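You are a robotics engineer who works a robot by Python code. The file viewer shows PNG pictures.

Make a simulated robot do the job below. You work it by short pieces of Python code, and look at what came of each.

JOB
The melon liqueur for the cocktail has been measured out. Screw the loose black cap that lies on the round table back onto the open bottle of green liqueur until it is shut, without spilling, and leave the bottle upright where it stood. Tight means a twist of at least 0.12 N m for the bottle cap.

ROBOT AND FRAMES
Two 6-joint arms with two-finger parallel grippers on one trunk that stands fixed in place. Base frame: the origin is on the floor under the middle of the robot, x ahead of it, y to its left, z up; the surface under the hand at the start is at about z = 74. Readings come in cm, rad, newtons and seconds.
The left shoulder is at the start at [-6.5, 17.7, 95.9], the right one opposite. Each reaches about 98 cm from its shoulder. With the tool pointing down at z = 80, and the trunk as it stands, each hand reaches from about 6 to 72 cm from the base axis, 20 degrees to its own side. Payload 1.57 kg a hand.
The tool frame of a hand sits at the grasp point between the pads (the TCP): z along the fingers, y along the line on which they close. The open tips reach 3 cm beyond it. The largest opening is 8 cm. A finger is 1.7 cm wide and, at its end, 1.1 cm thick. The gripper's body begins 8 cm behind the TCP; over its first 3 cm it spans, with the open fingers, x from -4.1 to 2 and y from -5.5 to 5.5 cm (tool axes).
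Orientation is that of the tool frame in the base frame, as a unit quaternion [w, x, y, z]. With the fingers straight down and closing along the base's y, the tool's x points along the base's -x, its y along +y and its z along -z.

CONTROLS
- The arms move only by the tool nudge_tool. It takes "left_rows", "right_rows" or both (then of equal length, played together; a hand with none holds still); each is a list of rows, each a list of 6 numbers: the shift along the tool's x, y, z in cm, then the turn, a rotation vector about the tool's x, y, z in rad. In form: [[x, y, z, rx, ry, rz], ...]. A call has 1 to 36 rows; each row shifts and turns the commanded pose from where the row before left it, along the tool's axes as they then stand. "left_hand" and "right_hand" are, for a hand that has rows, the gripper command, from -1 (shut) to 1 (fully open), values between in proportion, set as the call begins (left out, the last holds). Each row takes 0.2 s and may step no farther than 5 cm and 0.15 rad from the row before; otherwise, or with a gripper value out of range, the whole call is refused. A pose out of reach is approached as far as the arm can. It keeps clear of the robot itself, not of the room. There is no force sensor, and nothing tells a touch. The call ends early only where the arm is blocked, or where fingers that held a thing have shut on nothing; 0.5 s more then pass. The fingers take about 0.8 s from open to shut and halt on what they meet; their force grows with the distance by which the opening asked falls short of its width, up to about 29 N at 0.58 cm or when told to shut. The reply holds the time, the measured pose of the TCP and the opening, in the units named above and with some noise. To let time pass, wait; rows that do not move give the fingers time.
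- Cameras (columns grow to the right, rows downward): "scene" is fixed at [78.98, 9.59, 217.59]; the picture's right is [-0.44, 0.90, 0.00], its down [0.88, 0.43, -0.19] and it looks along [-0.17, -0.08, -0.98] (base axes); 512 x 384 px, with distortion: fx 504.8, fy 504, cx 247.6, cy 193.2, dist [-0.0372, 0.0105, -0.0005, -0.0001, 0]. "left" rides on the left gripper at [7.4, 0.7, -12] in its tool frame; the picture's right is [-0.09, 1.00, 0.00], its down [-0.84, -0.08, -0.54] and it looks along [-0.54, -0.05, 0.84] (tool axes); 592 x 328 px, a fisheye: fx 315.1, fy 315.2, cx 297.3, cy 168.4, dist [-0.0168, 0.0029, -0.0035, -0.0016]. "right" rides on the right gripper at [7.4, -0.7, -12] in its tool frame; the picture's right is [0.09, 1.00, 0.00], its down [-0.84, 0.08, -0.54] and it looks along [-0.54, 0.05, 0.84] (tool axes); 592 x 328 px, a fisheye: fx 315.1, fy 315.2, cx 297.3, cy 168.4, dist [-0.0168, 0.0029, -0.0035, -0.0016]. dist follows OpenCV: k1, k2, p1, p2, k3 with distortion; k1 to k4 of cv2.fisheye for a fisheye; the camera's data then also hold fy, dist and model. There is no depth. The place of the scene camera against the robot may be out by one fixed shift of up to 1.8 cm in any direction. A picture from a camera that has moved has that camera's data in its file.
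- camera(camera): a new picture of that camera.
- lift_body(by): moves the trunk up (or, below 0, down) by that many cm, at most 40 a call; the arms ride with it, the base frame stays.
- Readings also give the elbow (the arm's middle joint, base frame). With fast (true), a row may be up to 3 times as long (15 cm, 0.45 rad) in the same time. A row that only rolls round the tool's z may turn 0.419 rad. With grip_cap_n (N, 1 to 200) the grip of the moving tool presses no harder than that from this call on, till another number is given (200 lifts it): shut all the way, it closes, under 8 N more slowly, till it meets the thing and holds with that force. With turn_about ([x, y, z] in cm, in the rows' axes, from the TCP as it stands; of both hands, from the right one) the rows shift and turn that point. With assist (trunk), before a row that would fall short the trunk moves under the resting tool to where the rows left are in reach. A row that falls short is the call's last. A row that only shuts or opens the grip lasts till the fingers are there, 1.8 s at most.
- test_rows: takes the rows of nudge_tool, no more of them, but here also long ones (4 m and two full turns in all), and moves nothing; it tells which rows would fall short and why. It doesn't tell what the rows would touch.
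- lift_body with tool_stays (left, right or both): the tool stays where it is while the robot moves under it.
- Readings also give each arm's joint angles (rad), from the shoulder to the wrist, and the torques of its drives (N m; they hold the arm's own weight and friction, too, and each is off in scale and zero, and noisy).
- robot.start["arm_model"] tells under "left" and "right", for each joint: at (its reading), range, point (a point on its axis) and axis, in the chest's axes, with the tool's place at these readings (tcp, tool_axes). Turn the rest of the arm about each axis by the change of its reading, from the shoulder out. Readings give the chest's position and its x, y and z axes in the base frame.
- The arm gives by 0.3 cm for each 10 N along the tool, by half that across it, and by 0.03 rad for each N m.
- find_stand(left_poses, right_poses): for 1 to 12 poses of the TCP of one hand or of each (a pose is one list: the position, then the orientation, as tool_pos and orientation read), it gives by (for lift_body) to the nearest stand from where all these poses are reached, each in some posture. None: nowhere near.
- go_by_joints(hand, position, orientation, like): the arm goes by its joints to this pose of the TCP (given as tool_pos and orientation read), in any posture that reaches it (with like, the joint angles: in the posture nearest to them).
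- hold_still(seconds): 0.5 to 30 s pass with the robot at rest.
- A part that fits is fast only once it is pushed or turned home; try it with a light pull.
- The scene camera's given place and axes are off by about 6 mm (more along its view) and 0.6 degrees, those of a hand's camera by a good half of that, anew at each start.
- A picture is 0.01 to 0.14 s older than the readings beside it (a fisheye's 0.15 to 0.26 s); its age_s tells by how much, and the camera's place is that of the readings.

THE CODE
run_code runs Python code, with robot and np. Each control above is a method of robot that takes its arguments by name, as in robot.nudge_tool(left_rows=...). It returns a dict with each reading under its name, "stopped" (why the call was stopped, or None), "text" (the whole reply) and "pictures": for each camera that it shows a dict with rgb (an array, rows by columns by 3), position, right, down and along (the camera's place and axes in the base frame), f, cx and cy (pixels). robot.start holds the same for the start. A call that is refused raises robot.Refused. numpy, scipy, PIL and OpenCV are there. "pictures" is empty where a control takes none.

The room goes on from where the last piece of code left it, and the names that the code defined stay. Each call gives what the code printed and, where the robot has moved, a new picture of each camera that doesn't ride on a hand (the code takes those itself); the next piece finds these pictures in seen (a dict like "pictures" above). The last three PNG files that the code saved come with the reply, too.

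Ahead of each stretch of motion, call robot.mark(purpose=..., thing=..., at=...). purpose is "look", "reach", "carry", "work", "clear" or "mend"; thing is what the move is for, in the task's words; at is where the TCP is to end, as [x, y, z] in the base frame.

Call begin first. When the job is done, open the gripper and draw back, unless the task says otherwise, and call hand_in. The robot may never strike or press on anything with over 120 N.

Request:
begin()

```text
The code runs in /workdir/runs/start0.
clock: 0.0
left_tool_pos: [37.23, 18.01, 121.4]
left_orientation: [0.0, 0.0, 1.0, 0.001]
left_gripper_width: 7.98
left_joint angles: [0.01, 0.016, 0.0, 0.902, 0.002, 1.407, -0.01]
left_joint torques: [0.6, -11.97, 0.73, -10.59, -0.21, -0.09, -0.29]
left_elbow: [-0.34, 17.95, 129.55]
right_tool_pos: [49.59, -14.7, 118.09]
right_orientation: [0.0, 0.0, 1.0, 0.0]
right_gripper_width: 8.01
right_joint angles: [-0.061, 0.456, 0.0, 0.81, -0.01, 1.407, 0.063]
right_joint torques: [-0.08, -18.93, 0.66, -9.25, -0.1, -0.21, 0.07]
right_elbow: [13.44, -16.87, 123.62]
trunk travel left (down, up): [-24.4, 8.4]
chest position: [-9.37, 0.05, 96.31]
chest axes: [[0.9865, 0.0, -0.1636], [0.0, 1.0, 0.0], [0.1636, 0.0, 0.9865]]
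at 0 s; pictures: scene
```

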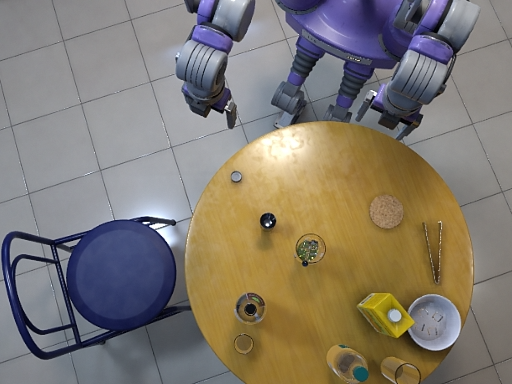

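```python
from PIL import Image
import cv2
print(robot.start.keys())
print(robot.start['arm_model'])
def save(p,name,s=1,crop=None):
    im=Image.fromarray(p['rgb'])
    if crop: im=im.crop(crop)
    im=im.resize((int(im.width*s),int(im.height*s)),Image.LANCZOS); im.save(name)
sc=robot.camera(camera='scene')['pictures']['scene']
pl=robot.camera(camera='left')['pictures']['left']
pr=robot.camera(camera='right')['pictures']['right']
print({k:v for k,v in pr.items() if k!='rgb'})
print({k:v for k,v in sc.items() if k!='rgb'})
save(sc,'sc.png',4,(170,110,490,384)); save(pl,'l.png',2); save(pr,'r.png',2)
```

```text
dict_keys(['stopped', 'text', 'clock', 'left_tool_pos', 'left_orientation', 'left_gripper_width', 'left_joint angles', 'left_joint torques', 'left_elbow', 'right_tool_pos', 'right_orientation', 'right_gripper_width', 'right_joint angles', 'right_joint torques', 'right_elbow', 'trunk travel left (down, up)', 'chest position', 'chest axes', 'pictures', 'arm_model'])
{'left': {'at': [0.01065, 0.01501, 0.0, 0.90164, 0.00175, 1.40639, -0.01082], 'range': [[-2.25147, 2.25147], [-0.90757, 1.46608], [0.0, 0.0], [0.48869, 2.9147], [-2.86234, 2.86234], [-2.00713, 2.00713], [-3.00197, 3.00197]], 'point': [[3.0, 17.66, -16.19], [3.0, 17.66, 0.0], [3.15, 17.66, 10.29], [3.51, 17.66, 34.32], [28.36, 17.93, 53.97], [38.36, 18.03, 53.97], [39.42, 18.03, 47.56]], 'axis': [[0.0, 0.0, 1.0], [0.0, 0.0, 0.0], [0.0, 0.0, 0.0], [0.0, 0.0, 0.0], [-1.0, -0.0107, 0.0], [-0.0107, 0.9999, -0.0017], [-0.1636, -0.0001, 0.9865]], 'slides': [False, False, False, False, False, False, False], 'tcp': [41.96, 18.03, 32.26], 'tool_axes': [[-0.9865, 0.0, -0.1636], [0.0, 1.0, 0.0001], [0.1636, 0.0001, -0.9865]]}, 'right': {'at': [-0.06196, 0.45588, 0.0, 0.81018, -0.0103, 1.40639, 0.06283], 'range': [[-2.25147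, 2.25147], [-0.90757, 1.46608], [0.0, 0.0], [0.48869, 2.9147], [-2.86234, 2.86234], [-2.00713, 2.00713], [-3.00197, 3.00197]], 'point': [[3.0, -17.66, -16.19], [3.0, -17.66, 0.0], [7.52, -17.38, 9.24], [18.08, -16.72, 30.82], [40.98, -15.3, 52.65], [50.97, -14.68, 52.65], [52.03, -14.68, 46.24]], 'axis': [[0.0, 0.0, -1.0], [0.0, 0.0, 0.0], [0.0, 0.0, 0.0], [0.0, 0.0, 0.0], [0.9981, 0.0619, 0.0], [-0.0619, 0.998, -0.0102], [0.164, 0.0, -0.9865]], 'slides': [False, False, False, False, False, False, False], 'tcp': [54.57, -14.68, 30.95], 'tool_axes': [[-0.9865, 0.0, -0.164], [0.0, 1.0, 0.0], [0.164, 0.0, -0.9865]]}}
{'position': array([ 42.1 , -15.38, 130.1 ]), 'right': array([-0.0923,  0.9958, -0.    ]), 'down': array([0.8368, 0.0775, 0.5421]), 'along': array([ 0.5398,  0.0499, -0.8403]), 'f': 315.1, 'cx': 297.3, 'cy': 168.4, 'fy': 315.2, 'dist': array([-0.0168,  0.0029, -0.0035, -0.0016]), 'model': 'fisheye', 'age_s': 0.193}
{'position': array([ 78.98,   9.59, 217.59]), 'right': array([-0.4362,  0.8999,  0.    ]), 'down': array([ 0.8827,  0.4278, -0.1943]), 'along': array([-0.1749, -0.0848, -0.9809]), 'f': 504.8, 'cx': 247.6, 'cy': 193.2, 'fy': 504.0, 'dist': array([-0.0372,  0.0105, -0.0005, -0.0001,  0.    ]), 'model': 'radial', 'age_s': 0.027}
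at 0 s; pictures: sc.png, l.png, r.png
```

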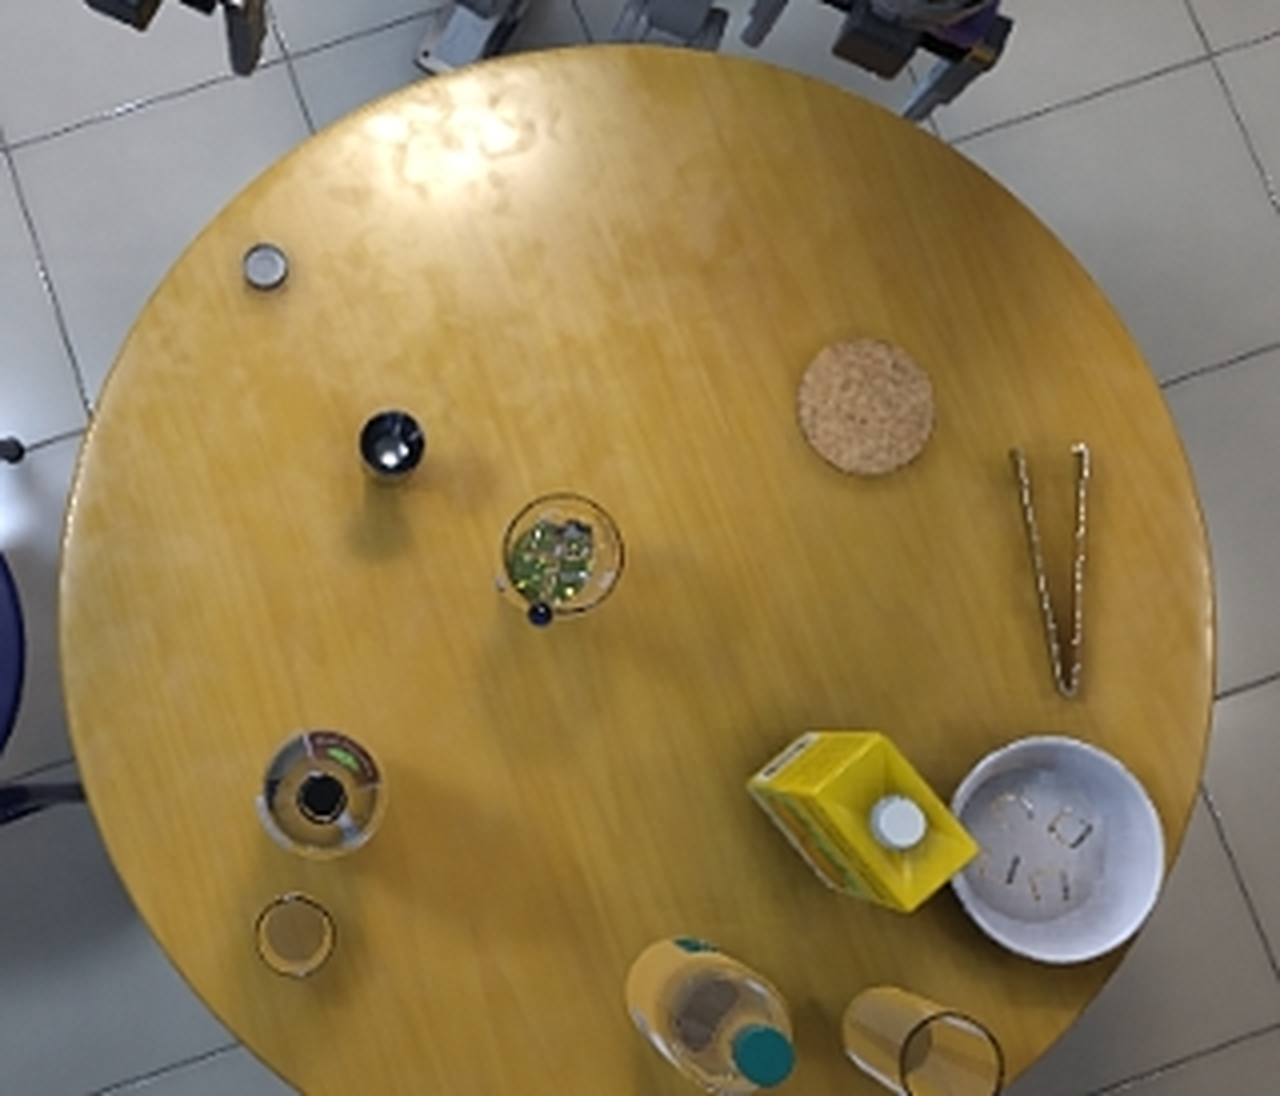

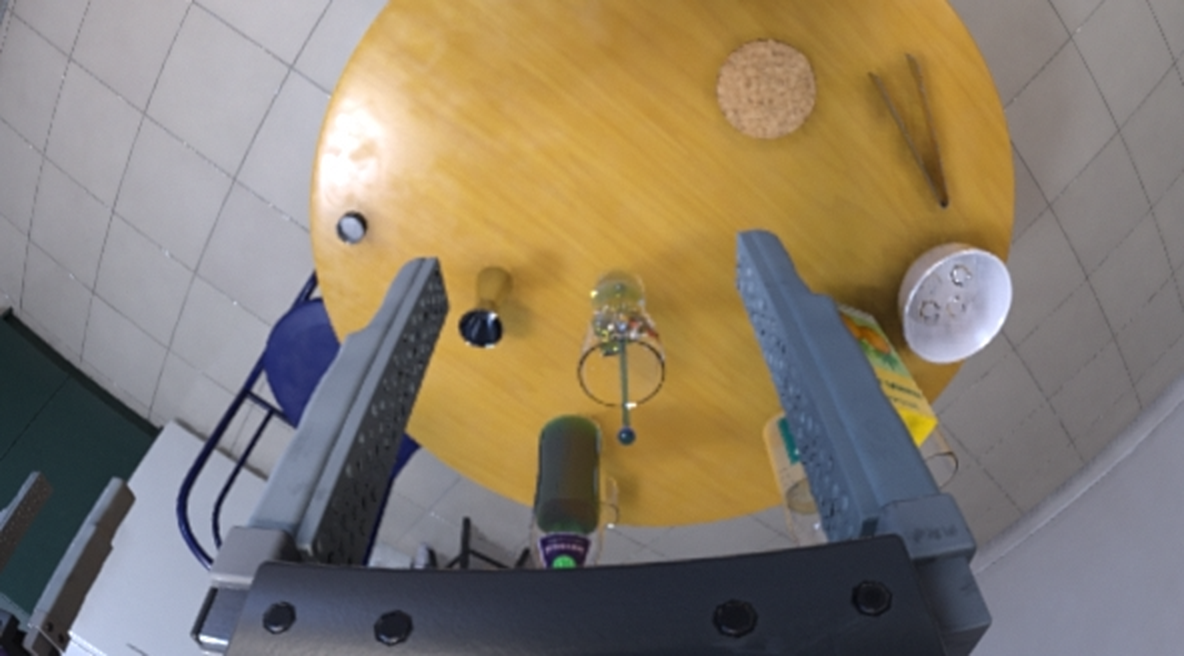

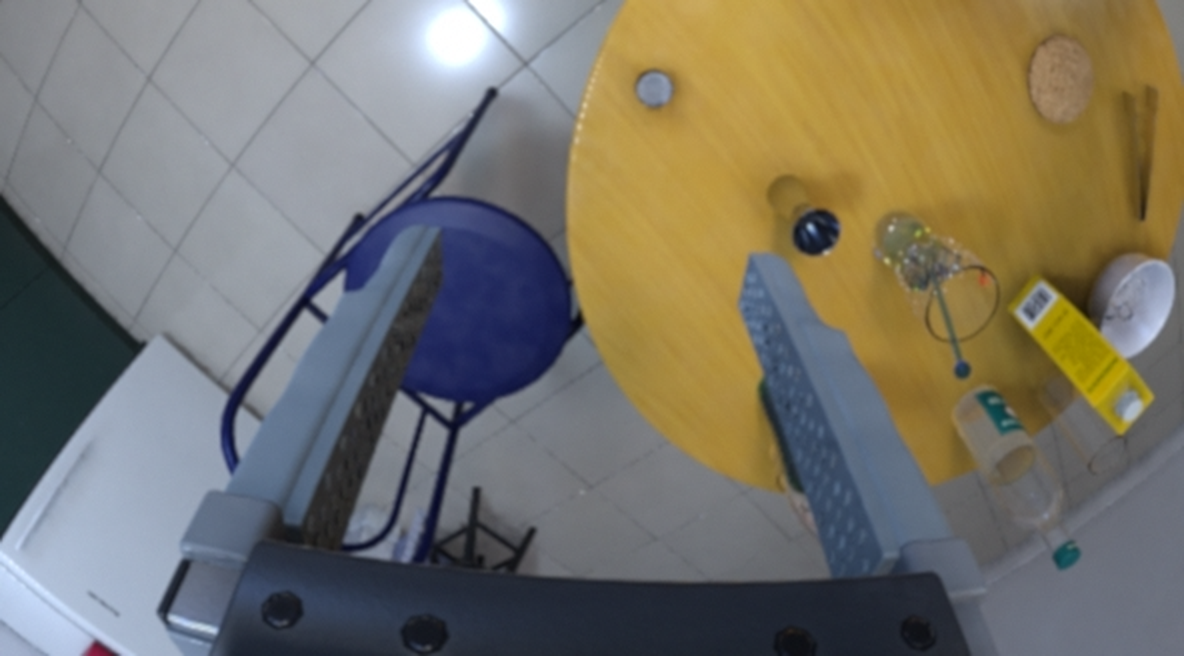

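```python
from scipy.spatial.transform import Rotation as Rot
def K(p): return np.array([[p['f'],0,p['cx']],[0,p['fy'],p['cy']],[0,0,1.]])
def Rc(p): return np.array([p['right'],p['down'],p['along']]).T
def ray(p,u,v):
    pt=np.array([[[u,v]]],float)
    if p['model']=='fisheye': n=cv2.fisheye.undistortPoints(pt,K(p),np.array(p['dist'],float))
    else: n=cv2.undistortPoints(pt,K(p),np.array(p['dist'],float))
    d=Rc(p)@np.array([n[0,0,0],n[0,0,1],1]); return np.array(p['position'],float),d/np.linalg.norm(d)
def proj(p,P):
    P=np.atleast_2d(np.array(P,float)); c=(P-p['position'])@Rc(p)
    if p['model']=='fisheye': uv,_=cv2.fisheye.projectPoints(c[None],np.zeros(3),np.zeros(3),K(p),np.array(p['dist'],float))
    else: uv,_=cv2.projectPoints(c,np.zeros(3),np.zeros(3),K(p),np.array(p['dist'],float))
    return uv.reshape(-1,2)
def atz(p,u,v,z):
    o,d=ray(p,u,v); return o+d*(z-o[2])/d[2]
def tri(*obs):
    A=np.zeros((3,3));b=np.zeros(3);rs=[]
    for p,u,v in obs:
        o,d=ray(p,u,v);M=np.eye(3)-np.outer(d,d);A+=M;b+=M@o;rs.append((o,M))
    X=np.linalg.solve(A,b); return X.round(2),[round(float(np.linalg.norm(M@(X-o))),2) for o,M in rs]
S=lambda u,v:(sc,170+u/4-.5+.125,110+v/4-.5+.125)
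L=lambda u,v:(pl,u/2-.25,v/2-.25)
R=lambda u,v:(pr,u/2-.25,v/2-.25)
print('cap',tri(S(265,266),L(351,228),R(654,90)),tri(L(351,228),R(654,90)))
print('coaster',tri(S(866,406),L(767,88),R(1061,78)),tri(L(767,88),R(1061,78)))
print('jigger',tri(S(392,442),L(481,328),R(816,231)))
print('stirrer',tri(S(540,613),L(626,436),R(962,369)))
print('glass',tri(S(563,553),L(622,369),R(962,303)))
print('teal',tri(S(765,1056),R(1067,555)))
print('carton',tri(S(899,822),R(1131,407)))
for z in (74,90,100,105): print(z,atz(*S(321,797),z), atz(*S(295,934),z))
print(atz(*L(570,440),74))
save(sc,'a.png',16,(222,163,252,193)); save(pr,'b.png',16,(312,30,342,60)); save(pl,'c.png',16,(160,98,190,128))
ims=[Image.open(n) for n in('a.png','b.png','c.png')]
W=Image.new('RGB',(1440,480))
for i,im in enumerate(ims): W.paste(im,(480*i,0))
W.save('cap.png'); save(sc,'bot.png',12,(220,280,285,365)); save(pl,'botl.png',10,(245,195,325,295))
```

```text
cap (array([51.05, -8.69, 75.76]), [0.88, 0.08, 0.83]) (array([51.59, -9.32, 74.54]), [0.01, 0.01])
coaster (array([41.  , 34.82, 73.62]), [0.81, 0.64, 0.25]) (array([41.12, 34.1 , 74.16]), [0.15, 0.15])
jigger (array([59.69,  5.33, 83.55]), [0.78, 0.26, 0.58])
stirrer (array([66.56, 18.39, 92.39]), [0.72, 0.38, 0.38])
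glass (array([62.11, 18.44, 88.68]), [0.69, 0.35, 0.39])
teal (array([ 84.22,  39.84, 100.19]), [0.32, 0.32])
carton (array([68.62, 43.42, 93.97]), [0.21, 0.21])
74 [82.64587551 12.06534051 74.        ] [91.7379394  14.47959223 74.        ]
90 [82.23739297 11.78951735 90.        ] [90.31634297 13.93475293 90.        ]
100 [ 81.98209138  11.61712787 100.        ] [ 89.42784521  13.59422836 100.        ]
105 [ 81.85444058  11.53093313 105.        ] [ 88.98359633  13.42396608 105.        ]
[83.21583283 10.59494129 74.        ]
at 0 s; pictures: cap.png, bot.png, botl.png
```

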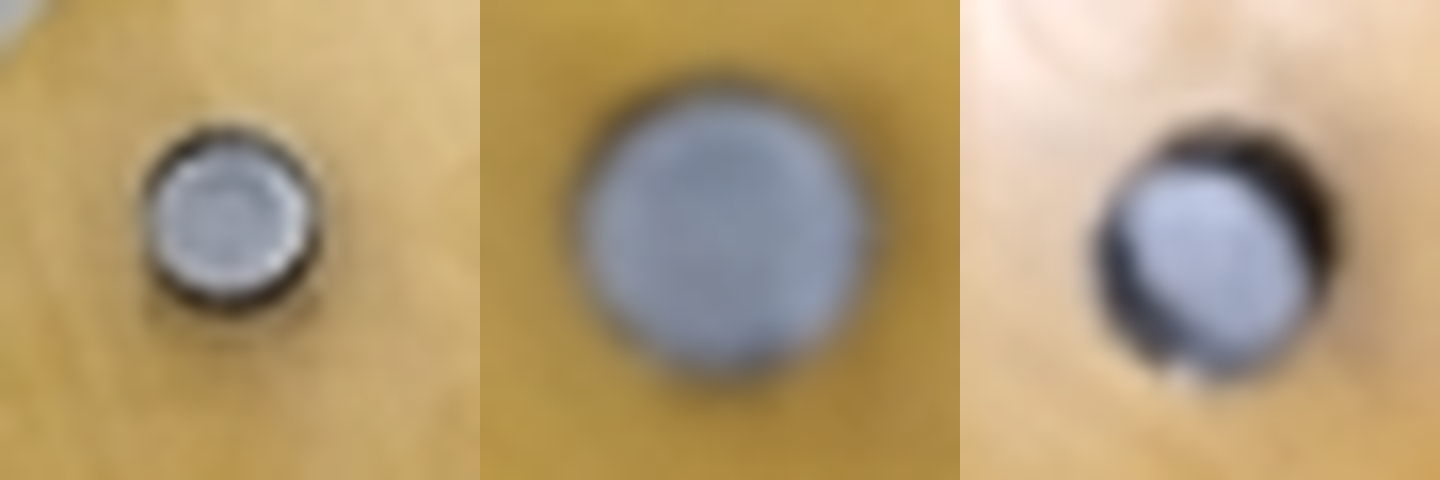

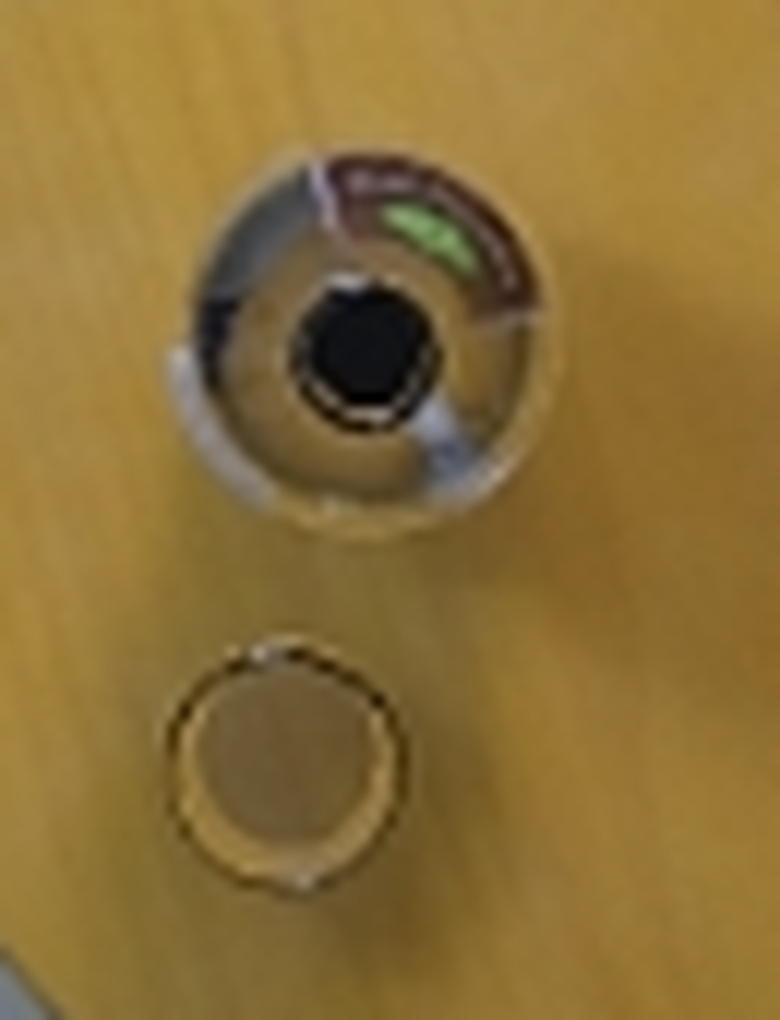

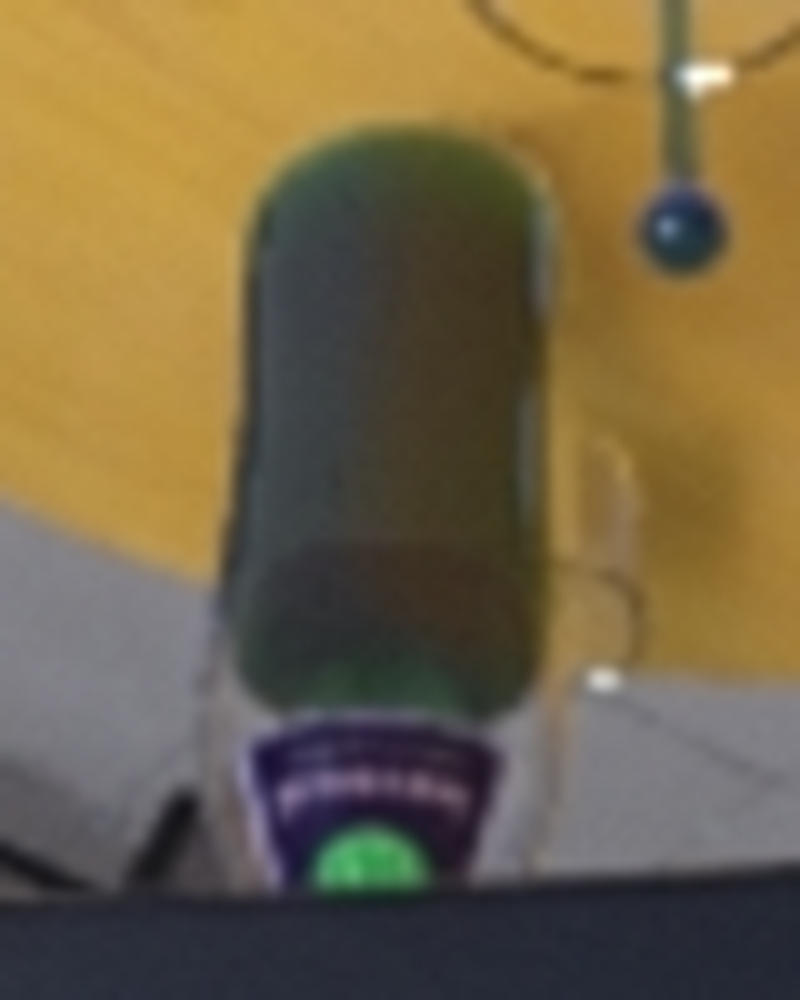

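```python
def q_of(Rm):
    x,y,z,w=Rot.from_matrix(Rm).as_quat(); return [float(w),float(x),float(y),float(z)]
def R_of(q): return Rot.from_quat([q[1],q[2],q[3],q[0]]).as_matrix()
Rdown=R_of([0,0,1,0])
def Rz(a): return Rot.from_euler('z',a,degrees=True).as_matrix()
def Ry(a): return Rot.from_euler('y',a,degrees=True).as_matrix()
def Rx(a): return Rot.from_euler('x',a,degrees=True).as_matrix()
for hand in('left','right'):
  for z in (98,104):
    for x in (82,75,68,60):
        try:
            r=robot.find_stand(**{hand+'_poses':[[x,11,z]+q_of(Rdown)]}); print(hand,x,z,r['text'][:300])
        except Exception as e: print(e)
```

```text
left 82 98 by: None
left 75 98 by: None
left 68 98 by: None
left 60 98 by: 0.0
left 82 104 by: None
left 75 104 by: None
left 68 104 by: None
left 60 104 by: None
right 82 98 by: None
right 75 98 by: None
right 68 98 by: None
right 60 98 by: None
right 82 104 by: None
right 75 104 by: None
right 68 104 by: None
right 60 104 by: None
at 0 s; pictures: scene
```

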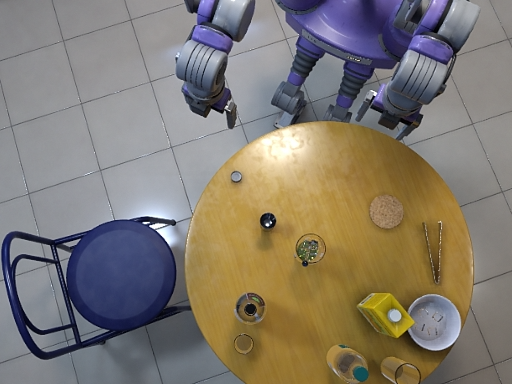

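```python
from scipy.spatial.transform import Slerp
from scipy.interpolate import CubicSpline, PchipInterpolator
np.set_printoptions(precision=3,suppress=True,linewidth=160)
last=robot.start
cmd={h:(np.array(last[h+'_tool_pos'],float),R_of(last[h+'_orientation'])) for h in('left','right')}
def meas(r,h): return np.array(r[h+'_tool_pos'],float),R_of(r[h+'_orientation'])
def rows_of(start,poses):
    p,Rm=start;rows=[]
    for p2,R2 in poses:
        rows.append([float(v) for v in list(Rm.T@(np.array(p2)-p))+list(Rot.from_matrix(Rm.T@R2).as_rotvec())]);p,Rm=np.array(p2),R2
    return rows
def ease(n):
    t=np.arange(1,n+1)/n; return t*t*(3-2*t)
def line(start,p2,R2,n):
    p,Rm=start; sl=Slerp([0,1],Rot.from_matrix([Rm,R2]))
    return [(p+(np.array(p2,float)-p)*s,sl(min(s,1)).as_matrix()) for s in ease(n)]
def show(r):
    print('stopped',r['stopped'],'t',r['clock'],'chest',r.get('chest position'))
    for h in('left','right'):
        p,Rm=meas(r,h)
        print(h,p,'err',p-cmd[h][0],'rot err',Rot.from_matrix(Rm@cmd[h][1].T).as_rotvec(),'w',r[h+'_gripper_width'],'\n   q',r[h+'_joint angles'],'tau',r[h+'_joint torques'])
def go(left=None,right=None,quiet=False,**kw):
    global last
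    a={}
    if left: a['left_rows']=rows_of(cmd['left'],left)
    if right: a['right_rows']=rows_of(cmd['right'],right)
    r=robot.nudge_tool(**a,**kw); last=r
    if left: cmd['left']=(np.array(left[-1][0],float),left[-1][1])
    if right: cmd['right']=(np.array(right[-1][0],float),right[-1][1])
    if r['stopped']: print(r['text'])
    if not quiet: show(r)
    return r
def cam(n): return robot.camera(camera=n)['pictures'][n]
robot.mark(purpose='reach',thing='black cap',at=[51.5,-9.3,85])
r=go(right=line(cmd['right'],[51.5,-9.3,85],Rdown,12),right_hand=0.5)
pr1=cam('right'); save(pr1,'r.png',2); u,v=proj(pr1,[51.5,-9.3,75])[0]; print(u,v); save(pr1,'rz.png',8,(int(u)-50,int(v)-50,int(u)+50,int(v)+50))
```

```text
stopped None t 2.8 chest [-9.37, 0.05, 96.31]
left [ 37.23  18.01 121.4 ] err [0. 0. 0.] rot err [0. 0. 0.] w 7.98 
   q [0.01, 0.016, 0.0, 0.902, 0.002, 1.407, -0.01] tau [0.78, -11.46, 0.42, -10.63, -0.17, -0.01, -0.25]
right [51.61 -9.18 84.84] err [ 0.11  0.12 -0.16] rot err [0. 0. 0.] w 5.98 
   q [-0.15, 0.487, 0.0, 1.895, -0.024, 1.408, 0.154] tau [-0.2, -20.0, 0.33, -10.25, -0.13, -0.19, 0.09]
296.7754993429068 91.83738229583382
at 3 s; pictures: scene, r.png, rz.png
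```

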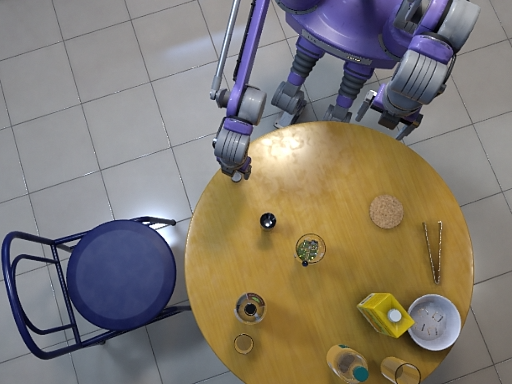

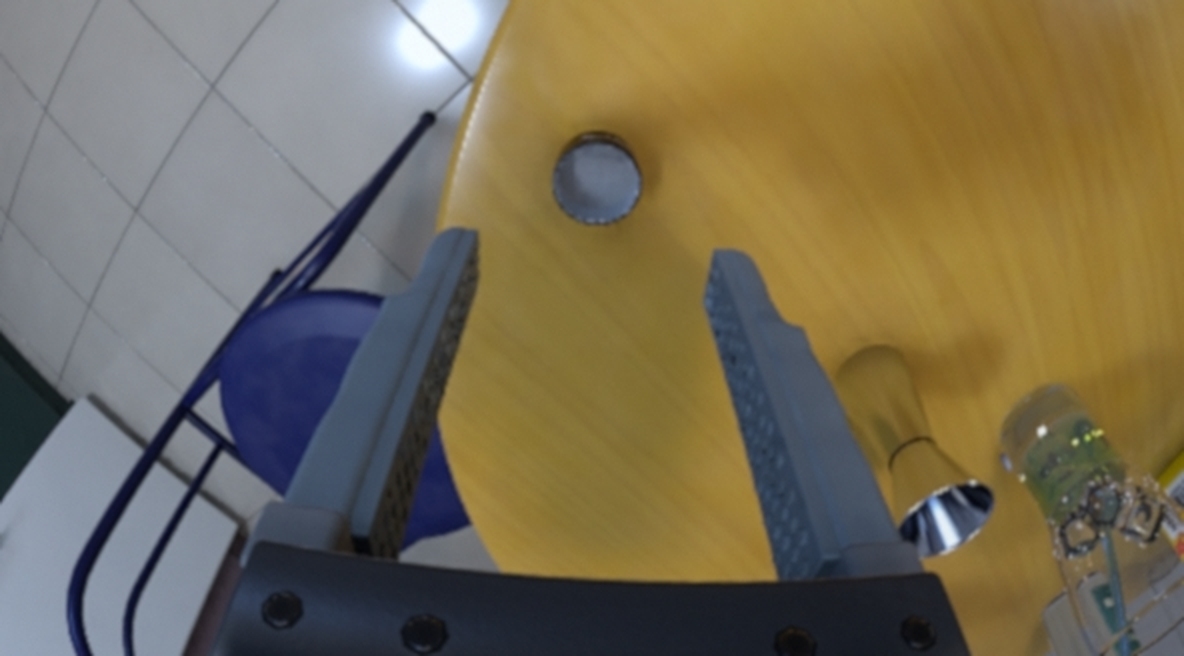

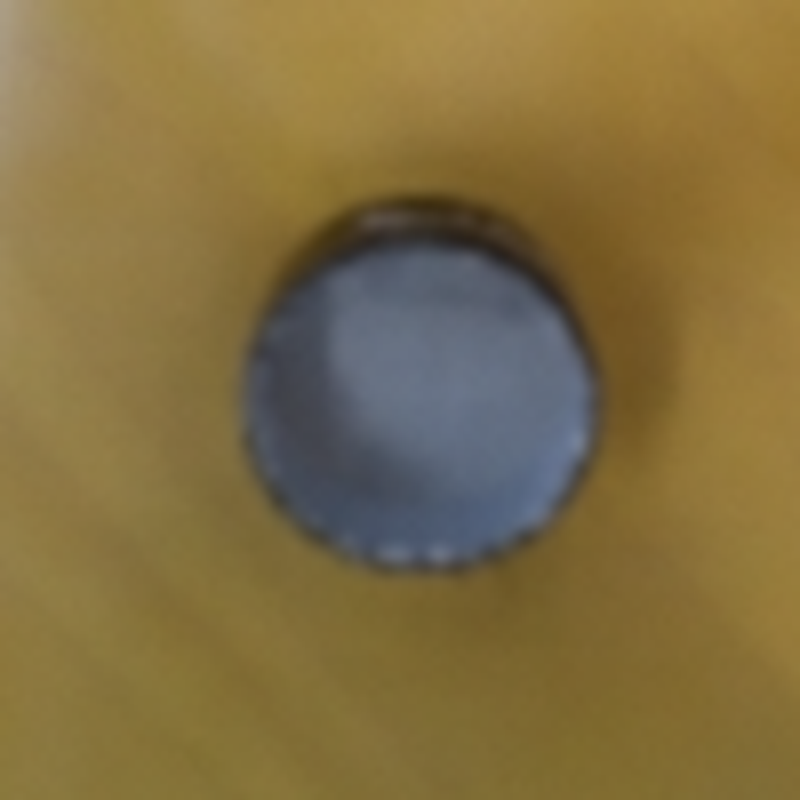

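```python
def camavg(n,k=6):
    ps=[cam(n) for _ in range(k)]; p=dict(ps[-1])
    p['rgb']=np.mean([q['rgb'].astype(float) for q in ps],0).round().astype(np.uint8)
    for key in('position','right','down','along'): p[key]=np.mean([q[key] for q in ps],0)
    return p
def circ(c,rad,axis=(0,0,1),n=72):
    a=np.array(axis,float);a/=np.linalg.norm(a);e=np.cross(a,[1,0,0] if abs(a[0])<.9 else [0,1,0]);e/=np.linalg.norm(e);f=np.cross(a,e)
    t=np.linspace(0,2*np.pi,n);return np.array(c)+rad*(np.outer(np.cos(t),e)+np.outer(np.sin(t),f))
def over(p,curves,ctr,half,s,name=None,gamma=1):
    u,v=proj(p,ctr)[0] if len(ctr)==3 else ctr
    hx,hy=(half,half) if np.isscalar(half) else half
    x0,y0=int(u)-hx,int(v)-hy
    im=np.array(Image.fromarray((255*(p['rgb']/255.)**gamma).astype(np.uint8)).crop((x0,y0,x0+2*hx,y0+2*hy)).resize((2*hx*s,2*hy*s),Image.BICUBIC))
    cols=[(255,0,0),(0,255,0),(0,255,255),(255,0,255),(255,255,255)]
    for i,c in enumerate(curves):
        for q in proj(p,c): cv2.circle(im,(int((q[0]-x0+.5)*s),int((q[1]-y0+.5)*s)),1,cols[i%5],-1)
    if name: Image.fromarray(im).save(name); print(name,'origin',x0,y0,'scale',s)
    return im
pr1=camavg('right')
Z=lambda u,v:(pr1,246+u/8-.5,41+v/8-.5)
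print(tri(Z(422,402),L(349,231)), tri(Z(422,402),R(654,90)))
print('jigger',tri((pr1,943/2,517/2),L(481,328),R(816,231)))
c=atz(*Z(422,402),75.5);print(c)
cs=[circ(c,1.58),circ([c[0],c[1],74],1.58)]
over(pr1,cs,c,40,12,'rz.png',0.7)
c2=atz(*L(351,228),74.75);print(c2)
over(pl,[circ(c2+[0,0,.75],1.58),circ(c2-[0,0,.75],1.58)],c2,16,24,'lz.png')
def tool(yaw,pitch,roll=0):
    # fingers along yaw, pitched down; roll 0: camera (tool x) on top
    z=np.array([1.,0,0]);x=np.array([0,0,1.]);R0=np.array([x,np.cross(z,x),z]).T
    return Rz(yaw)@Ry(pitch)@R0@Rz(roll)
def ik(h,p,Rm,r=None):
    r=r or last; C=np.array(r['chest axes']).T;o=np.array(r['chest position'])
    sg=1 if h=='left' else -1
    pc=C.T@(np.array(p)-o);Rk=C.T@Rm;w=pc-22*Rk[:,2]-[3,17.66*sg,0]
    yaw=np.arctan2(w[1],w[0]);rr=np.hypot(w[0],w[1])-10;d=np.hypot(rr,w[2]);a,b=34.32,31.68
    if d>a+b: return None
    th=np.arctan2(rr,w[2]);q2=th-np.arccos((a*a+d*d-b*b)/(2*a*d));q4=th+np.arccos((b*b+d*d-a*a)/(2*b*d))
    T0=np.array([[0,0,-1],[0,1,0],[1,0,0]]).T
    M=Rz(-np.degrees(yaw))@Rk@T0.T
    e=Rot.from_matrix(M).as_euler('XYX');out=[]
    wr=lambda x:(x+np.pi)%(2*np.pi)-np.pi
    for e1,e2,e3 in(e,(wr(e[0]+np.pi),-e[1],wr(e[2]+np.pi))):
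        out.append([yaw*sg,q2,0,q4,-sg*e1,e2,-sg*e3])
    return np.array(out)
print(ik('right',*cmd['right']),ik('left',*cmd['left']))
for h,yaws in(('right',(0,18,35,45)),('left',(-30,))):
  for yaw in yaws:
    for pit in (0,10,20,30):
        Rm=tool(yaw,pit);p=[82,11,97]
        k=ik(h,p,Rm)
        print(h,yaw,pit,robot.find_stand(**{h+'_poses':[p+q_of(Rm)]})['text'][:60],None if k is None else (k[0].round(2),k[1][4:].round(2)))
```

```text
(array([51.41, -9.2 , 75.43]), [0.14, 0.14]) (array([51.71, -9.21, 74.03]), [0.05, 0.05])
jigger (array([60.08,  5.  , 82.97]), [0.11, 0.15, 0.04])
[51.238 -9.217 75.5  ]
rz.png origin 258 50 scale 12
[51.502 -9.218 74.75 ]
lz.png origin 159 97 scale 24
[[-0.149  0.48   0.     1.89  -0.025  1.408  0.151]
 [-0.149  0.48   0.     1.89   3.117 -1.408 -2.99 ]] [[ 0.007  0.015  0.     0.897 -0.001  1.406 -0.007]
 [ 0.007  0.015  0.     0.897  3.141 -1.406  3.135]]
right 0 0 by: None (array([-0.41,  1.06,  0.  ,  1.72, -1.96,  0.44, -1.21]), array([ 1.18, -0.44,  1.93]))
right 0 10 by: None (array([-0.41,  1.03,  0.  ,  1.63, -1.55,  0.41, -1.59]), array([ 1.6 , -0.41,  1.55]))
right 0 20 by: None (array([-0.41,  1.05,  0.  ,  1.49, -1.13,  0.45, -1.97]), array([ 2.01, -0.45,  1.17]))
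right 0 30 by: None None
right 18 0 by: 0.0 (array([-0.32,  1.  ,  0.  ,  1.77,  3.14,  0.16, -0.05]), array([-0.  , -0.16,  3.09]))
right 18 10 by: 0.0 (array([-0.32,  0.96,  0.  ,  1.69, -0.55,  0.02, -2.65]), array([ 2.6 , -0.02,  0.5 ]))
right 18 20 by: None (array([-0.32,  0.97,  0.  ,  1.56, -0.12,  0.19, -3.08]), array([ 3.03, -0.19,  0.07]))
right 18 30 by: None (array([-0.33,  1.08,  0.  ,  1.34, -0.09,  0.37, -3.1 ]), array([ 3.05, -0.37,  0.04]))
right 35 0 by: None (array([-0.23,  1.05,  0.  ,  1.71,  1.91,  0.41,  1.16]), array([-1.23, -0.41, -1.98]))
right 35 10 by: None (array([-0.23,  1.01,  0.  ,  1.62,  1.46,  0.37,  1.58]), array([-1.68, -0.37, -1.56]))
right 35 20 by: None (array([-0.24,  1.04,  0.  ,  1.48,  1.  ,  0.4 ,  2.  ]), array([-2.14, -0.4 , -1.14]))
right 35 30 by: None None
right 45 0 by: None (array([-0.18,  1.14,  0.  ,  1.61,  1.77,  0.62,  1.29]), array([-1.37, -0.62, -1.85]))
right 45 10 by: None (array([-0.18,  1.12,  0.  ,  1.51,  1.47,  0.59,  1.54]), array([-1.67, -0.59, -1.6 ]))
right 45 20 by: None None
right 45 30 by: None None
left -30 0 by: 0.0 (array([0.06, 0.94, 0.  , 1.82, 1.82, 0.61, 1.28]), array([-1.32, -0.61, -1.86]))
left -30 10 by: 0.0 (array([0.06, 0.89, 0.  , 1.73, 1.51, 0.58, 1.54]), array([-1.63, -0.58, -1.6 ]))
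left -30 20 by: 0.0 (array([0.05, 0.89, 0.  , 1.62, 1.19, 0.59, 1.81]), array([-1.95, -0.59, -1.34]))
left -30 30 by: None (array([0.04, 0.93, 0.  , 1.47, 0.9 , 0.64, 2.05]), array([-2.24, -0.64, -1.09]))
at 3 s; pictures: scene, rz.png, lz.png
```

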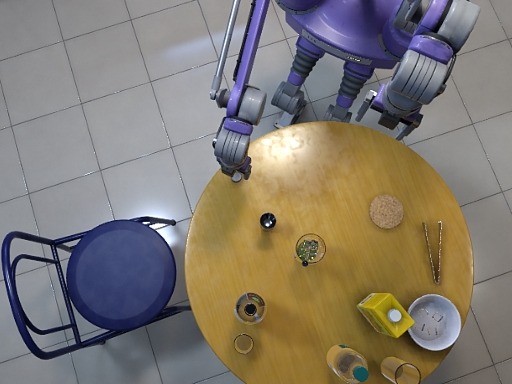

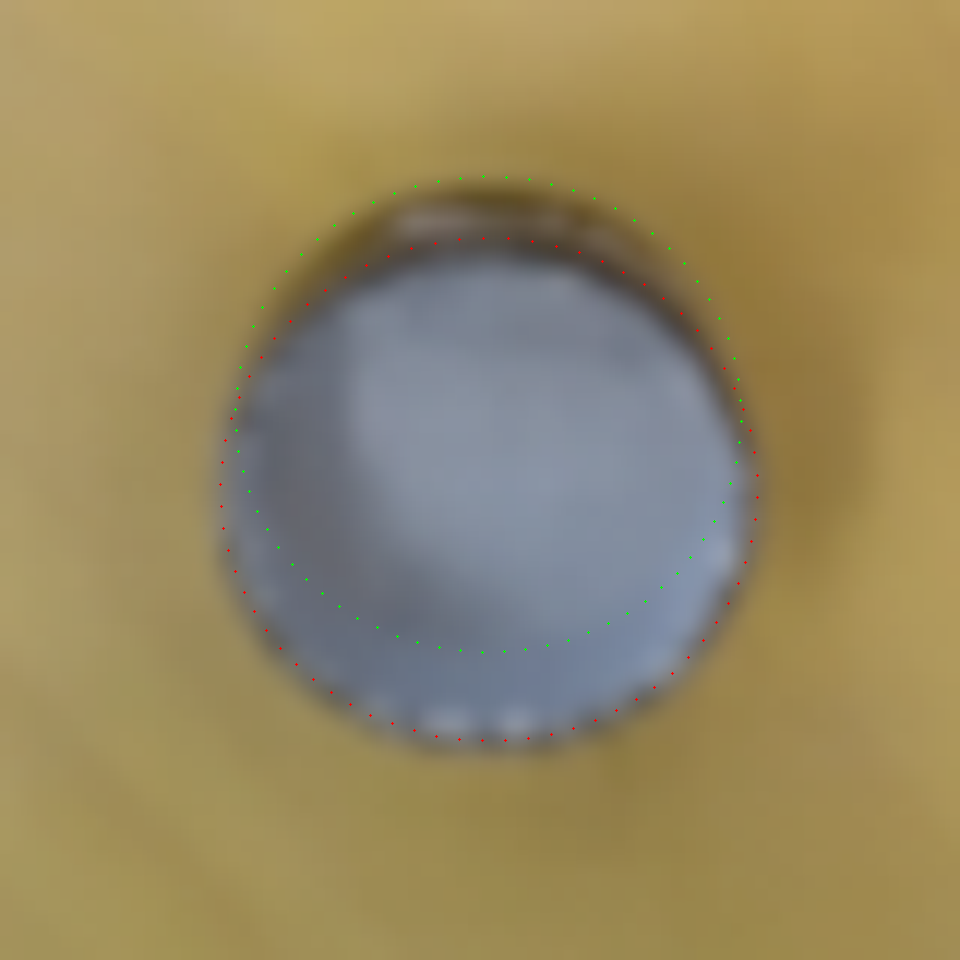

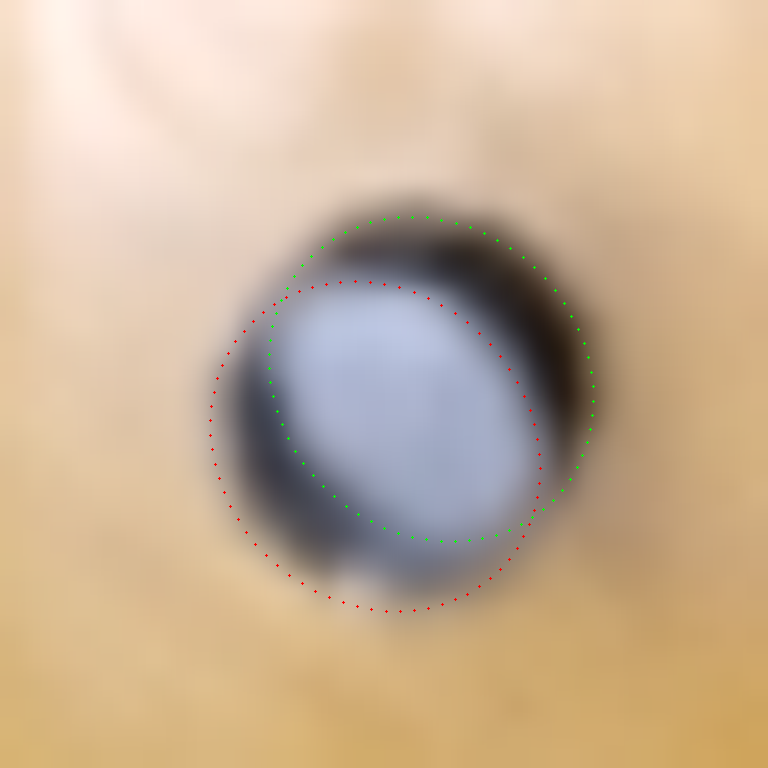

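```python
def seg(a,b,n=20): return np.linspace(a,b,n)
def fingers(h,r=None):
    r=r or last;p,Rm=meas(r,h);w=r[h+'_gripper_width']/2;cs=[]
    for s in(-1,1):
        c=np.vstack([seg([.85,s*w,-4],[.85,s*w,3],36),seg([.85,s*w,3],[-.85,s*w,3],9),seg([-.85,s*w,3],[-.85,s*w,-4],36),seg([0,s*w,3],[0,s*w,-4],8)])
        cs.append(p+c@Rm.T)
    return cs
over(pr1,fingers('right'),(300,180),(130,90),5,'rz.png',0.7)
pl=camavg('left');over(pl,fingers('left'),(300,180),(140,90),5,'lz.png',0.7)
print('scene offs',atz(*S(265,266),75.4)-[51.3,-9.2,75.4],atz(*S(392,442),83)-[60.08,5,83])
def test(h,poses,start=None):
    t=robot.test_rows(**{h+'_rows':rows_of(start or cmd[h],poses)});print(t['text'][:700]);return t
H=np.array([44,0,100.])
for x in(82,84):
    test('right',[([51.3,-9.2,90],Rdown),([44,-3,100],Rx(90)@Rdown),([60,-5,99],tool(45,10)),([x,11,97],tool(35,10))])
print(ik('right',[44,-3,100],Rx(90)@Rdown))
```

```text
rz.png origin 170 90 scale 5
lz.png origin 160 90 scale 5
scene offs [-0.73   1.249  0.   ] [-0.792  1.028  0.   ]
every row is in reach
every row is in reach
[[ 0.15   0.425  0.     2.21   1.571  1.72  -0.164]
 [ 0.15   0.425  0.     2.21  -1.571 -1.72   2.977]]
at 3 s; pictures: scene, rz.png, lz.png
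```

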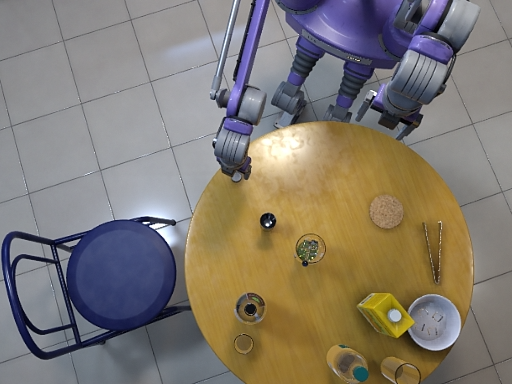

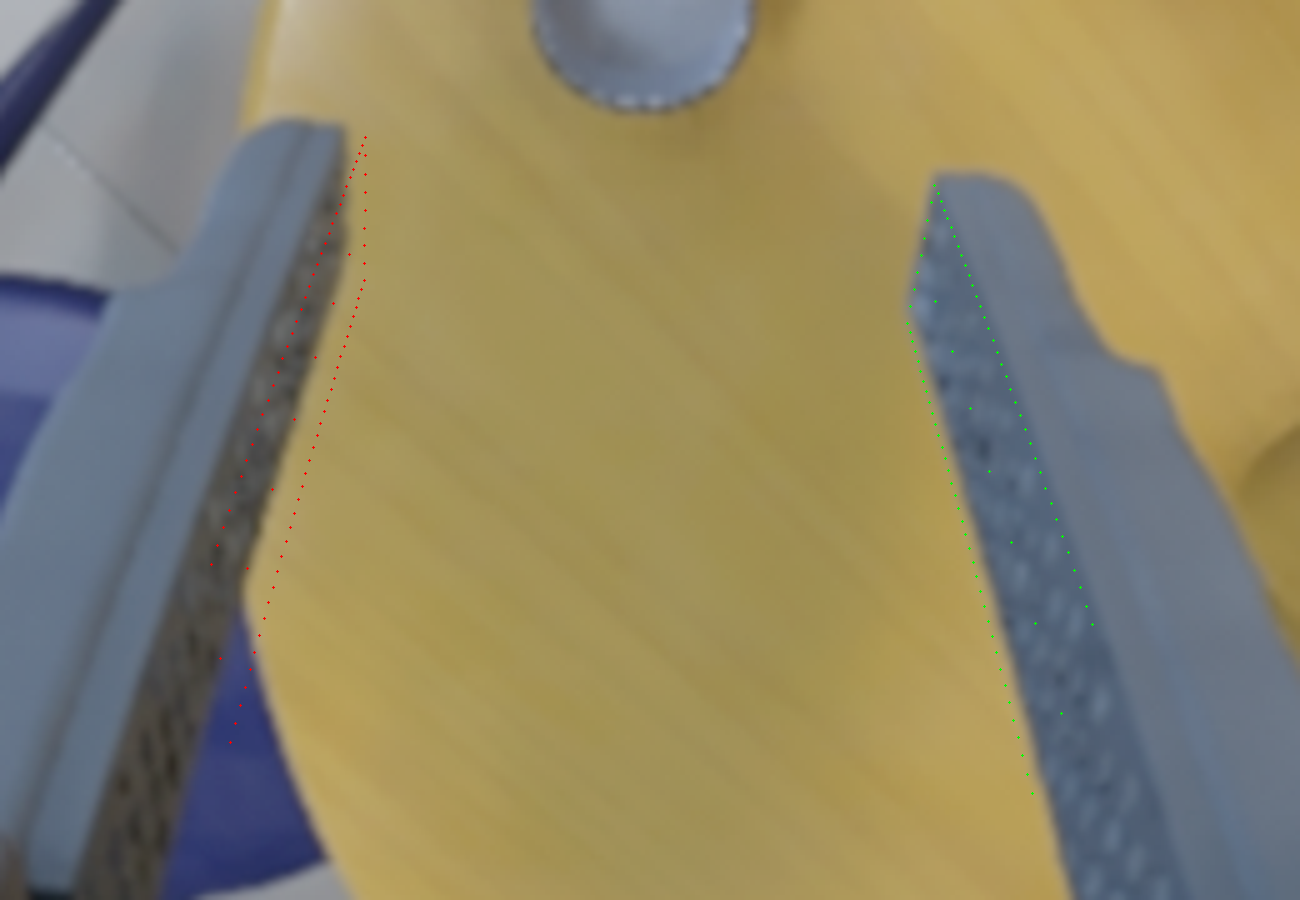

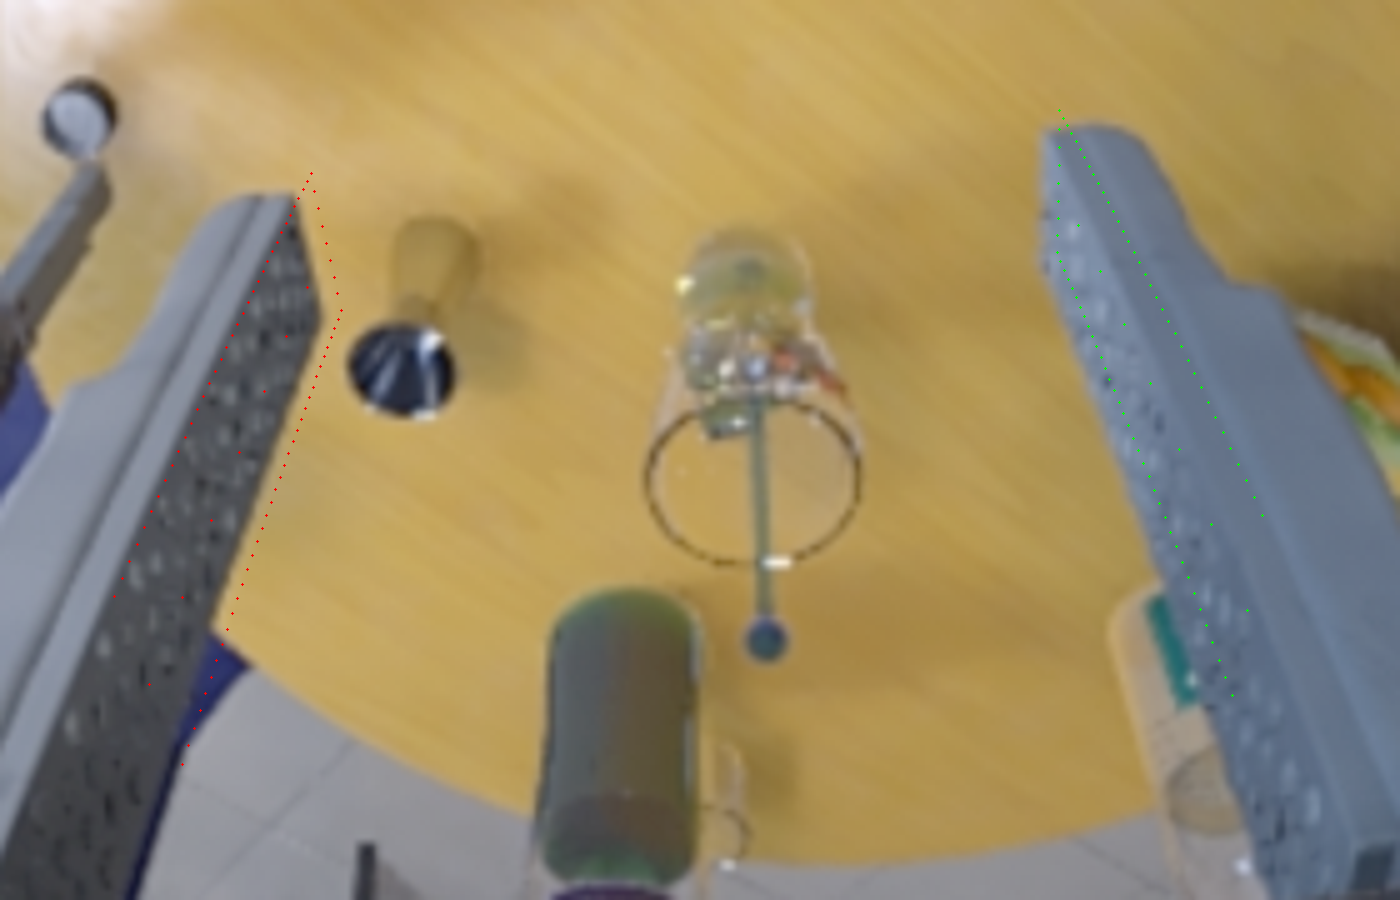

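```python
robot.mark(purpose='reach',thing='black cap',at=[51.35,-9.1,77.3])
r=go(right=line(cmd['right'],[51.28,-9.2,77.4],Rdown,6))
pr2=camavg('right',3)
over(pr2,[circ([51.24,-9.22,75.5],1.58),circ([51.24,-9.22,74.1],1.58)],(300,150),(110,70),5,'rz.png',0.8)
pl2=camavg('left',3)
over(pl2,[],[51.3,-9.2,77],40,10,'lz.png',0.8)
```

```text
stopped None t 4.4 chest [-9.37, 0.05, 96.31]
left [ 37.23  18.02 121.4 ] err [0.   0.01 0.  ] rot err [0. 0. 0.] w 7.98 
   q [0.01, 0.016, 0.0, 0.902, 0.002, 1.407, -0.01] tau [0.72, -11.54, 0.73, -10.34, -0.18, -0.03, -0.24]
right [51.12 -9.17 77.36] err [-0.16  0.03 -0.04] rot err [0. 0. 0.] w 5.98 
   q [-0.15, 0.597, 0.0, 2.084, -0.024, 1.408, 0.152] tau [-0.73, -20.66, 0.31, -8.52, -0.19, -0.22, 0.07]
rz.png origin 190 80 scale 5
lz.png origin 131 77 scale 10
at 4 s; pictures: scene, rz.png, lz.png
```

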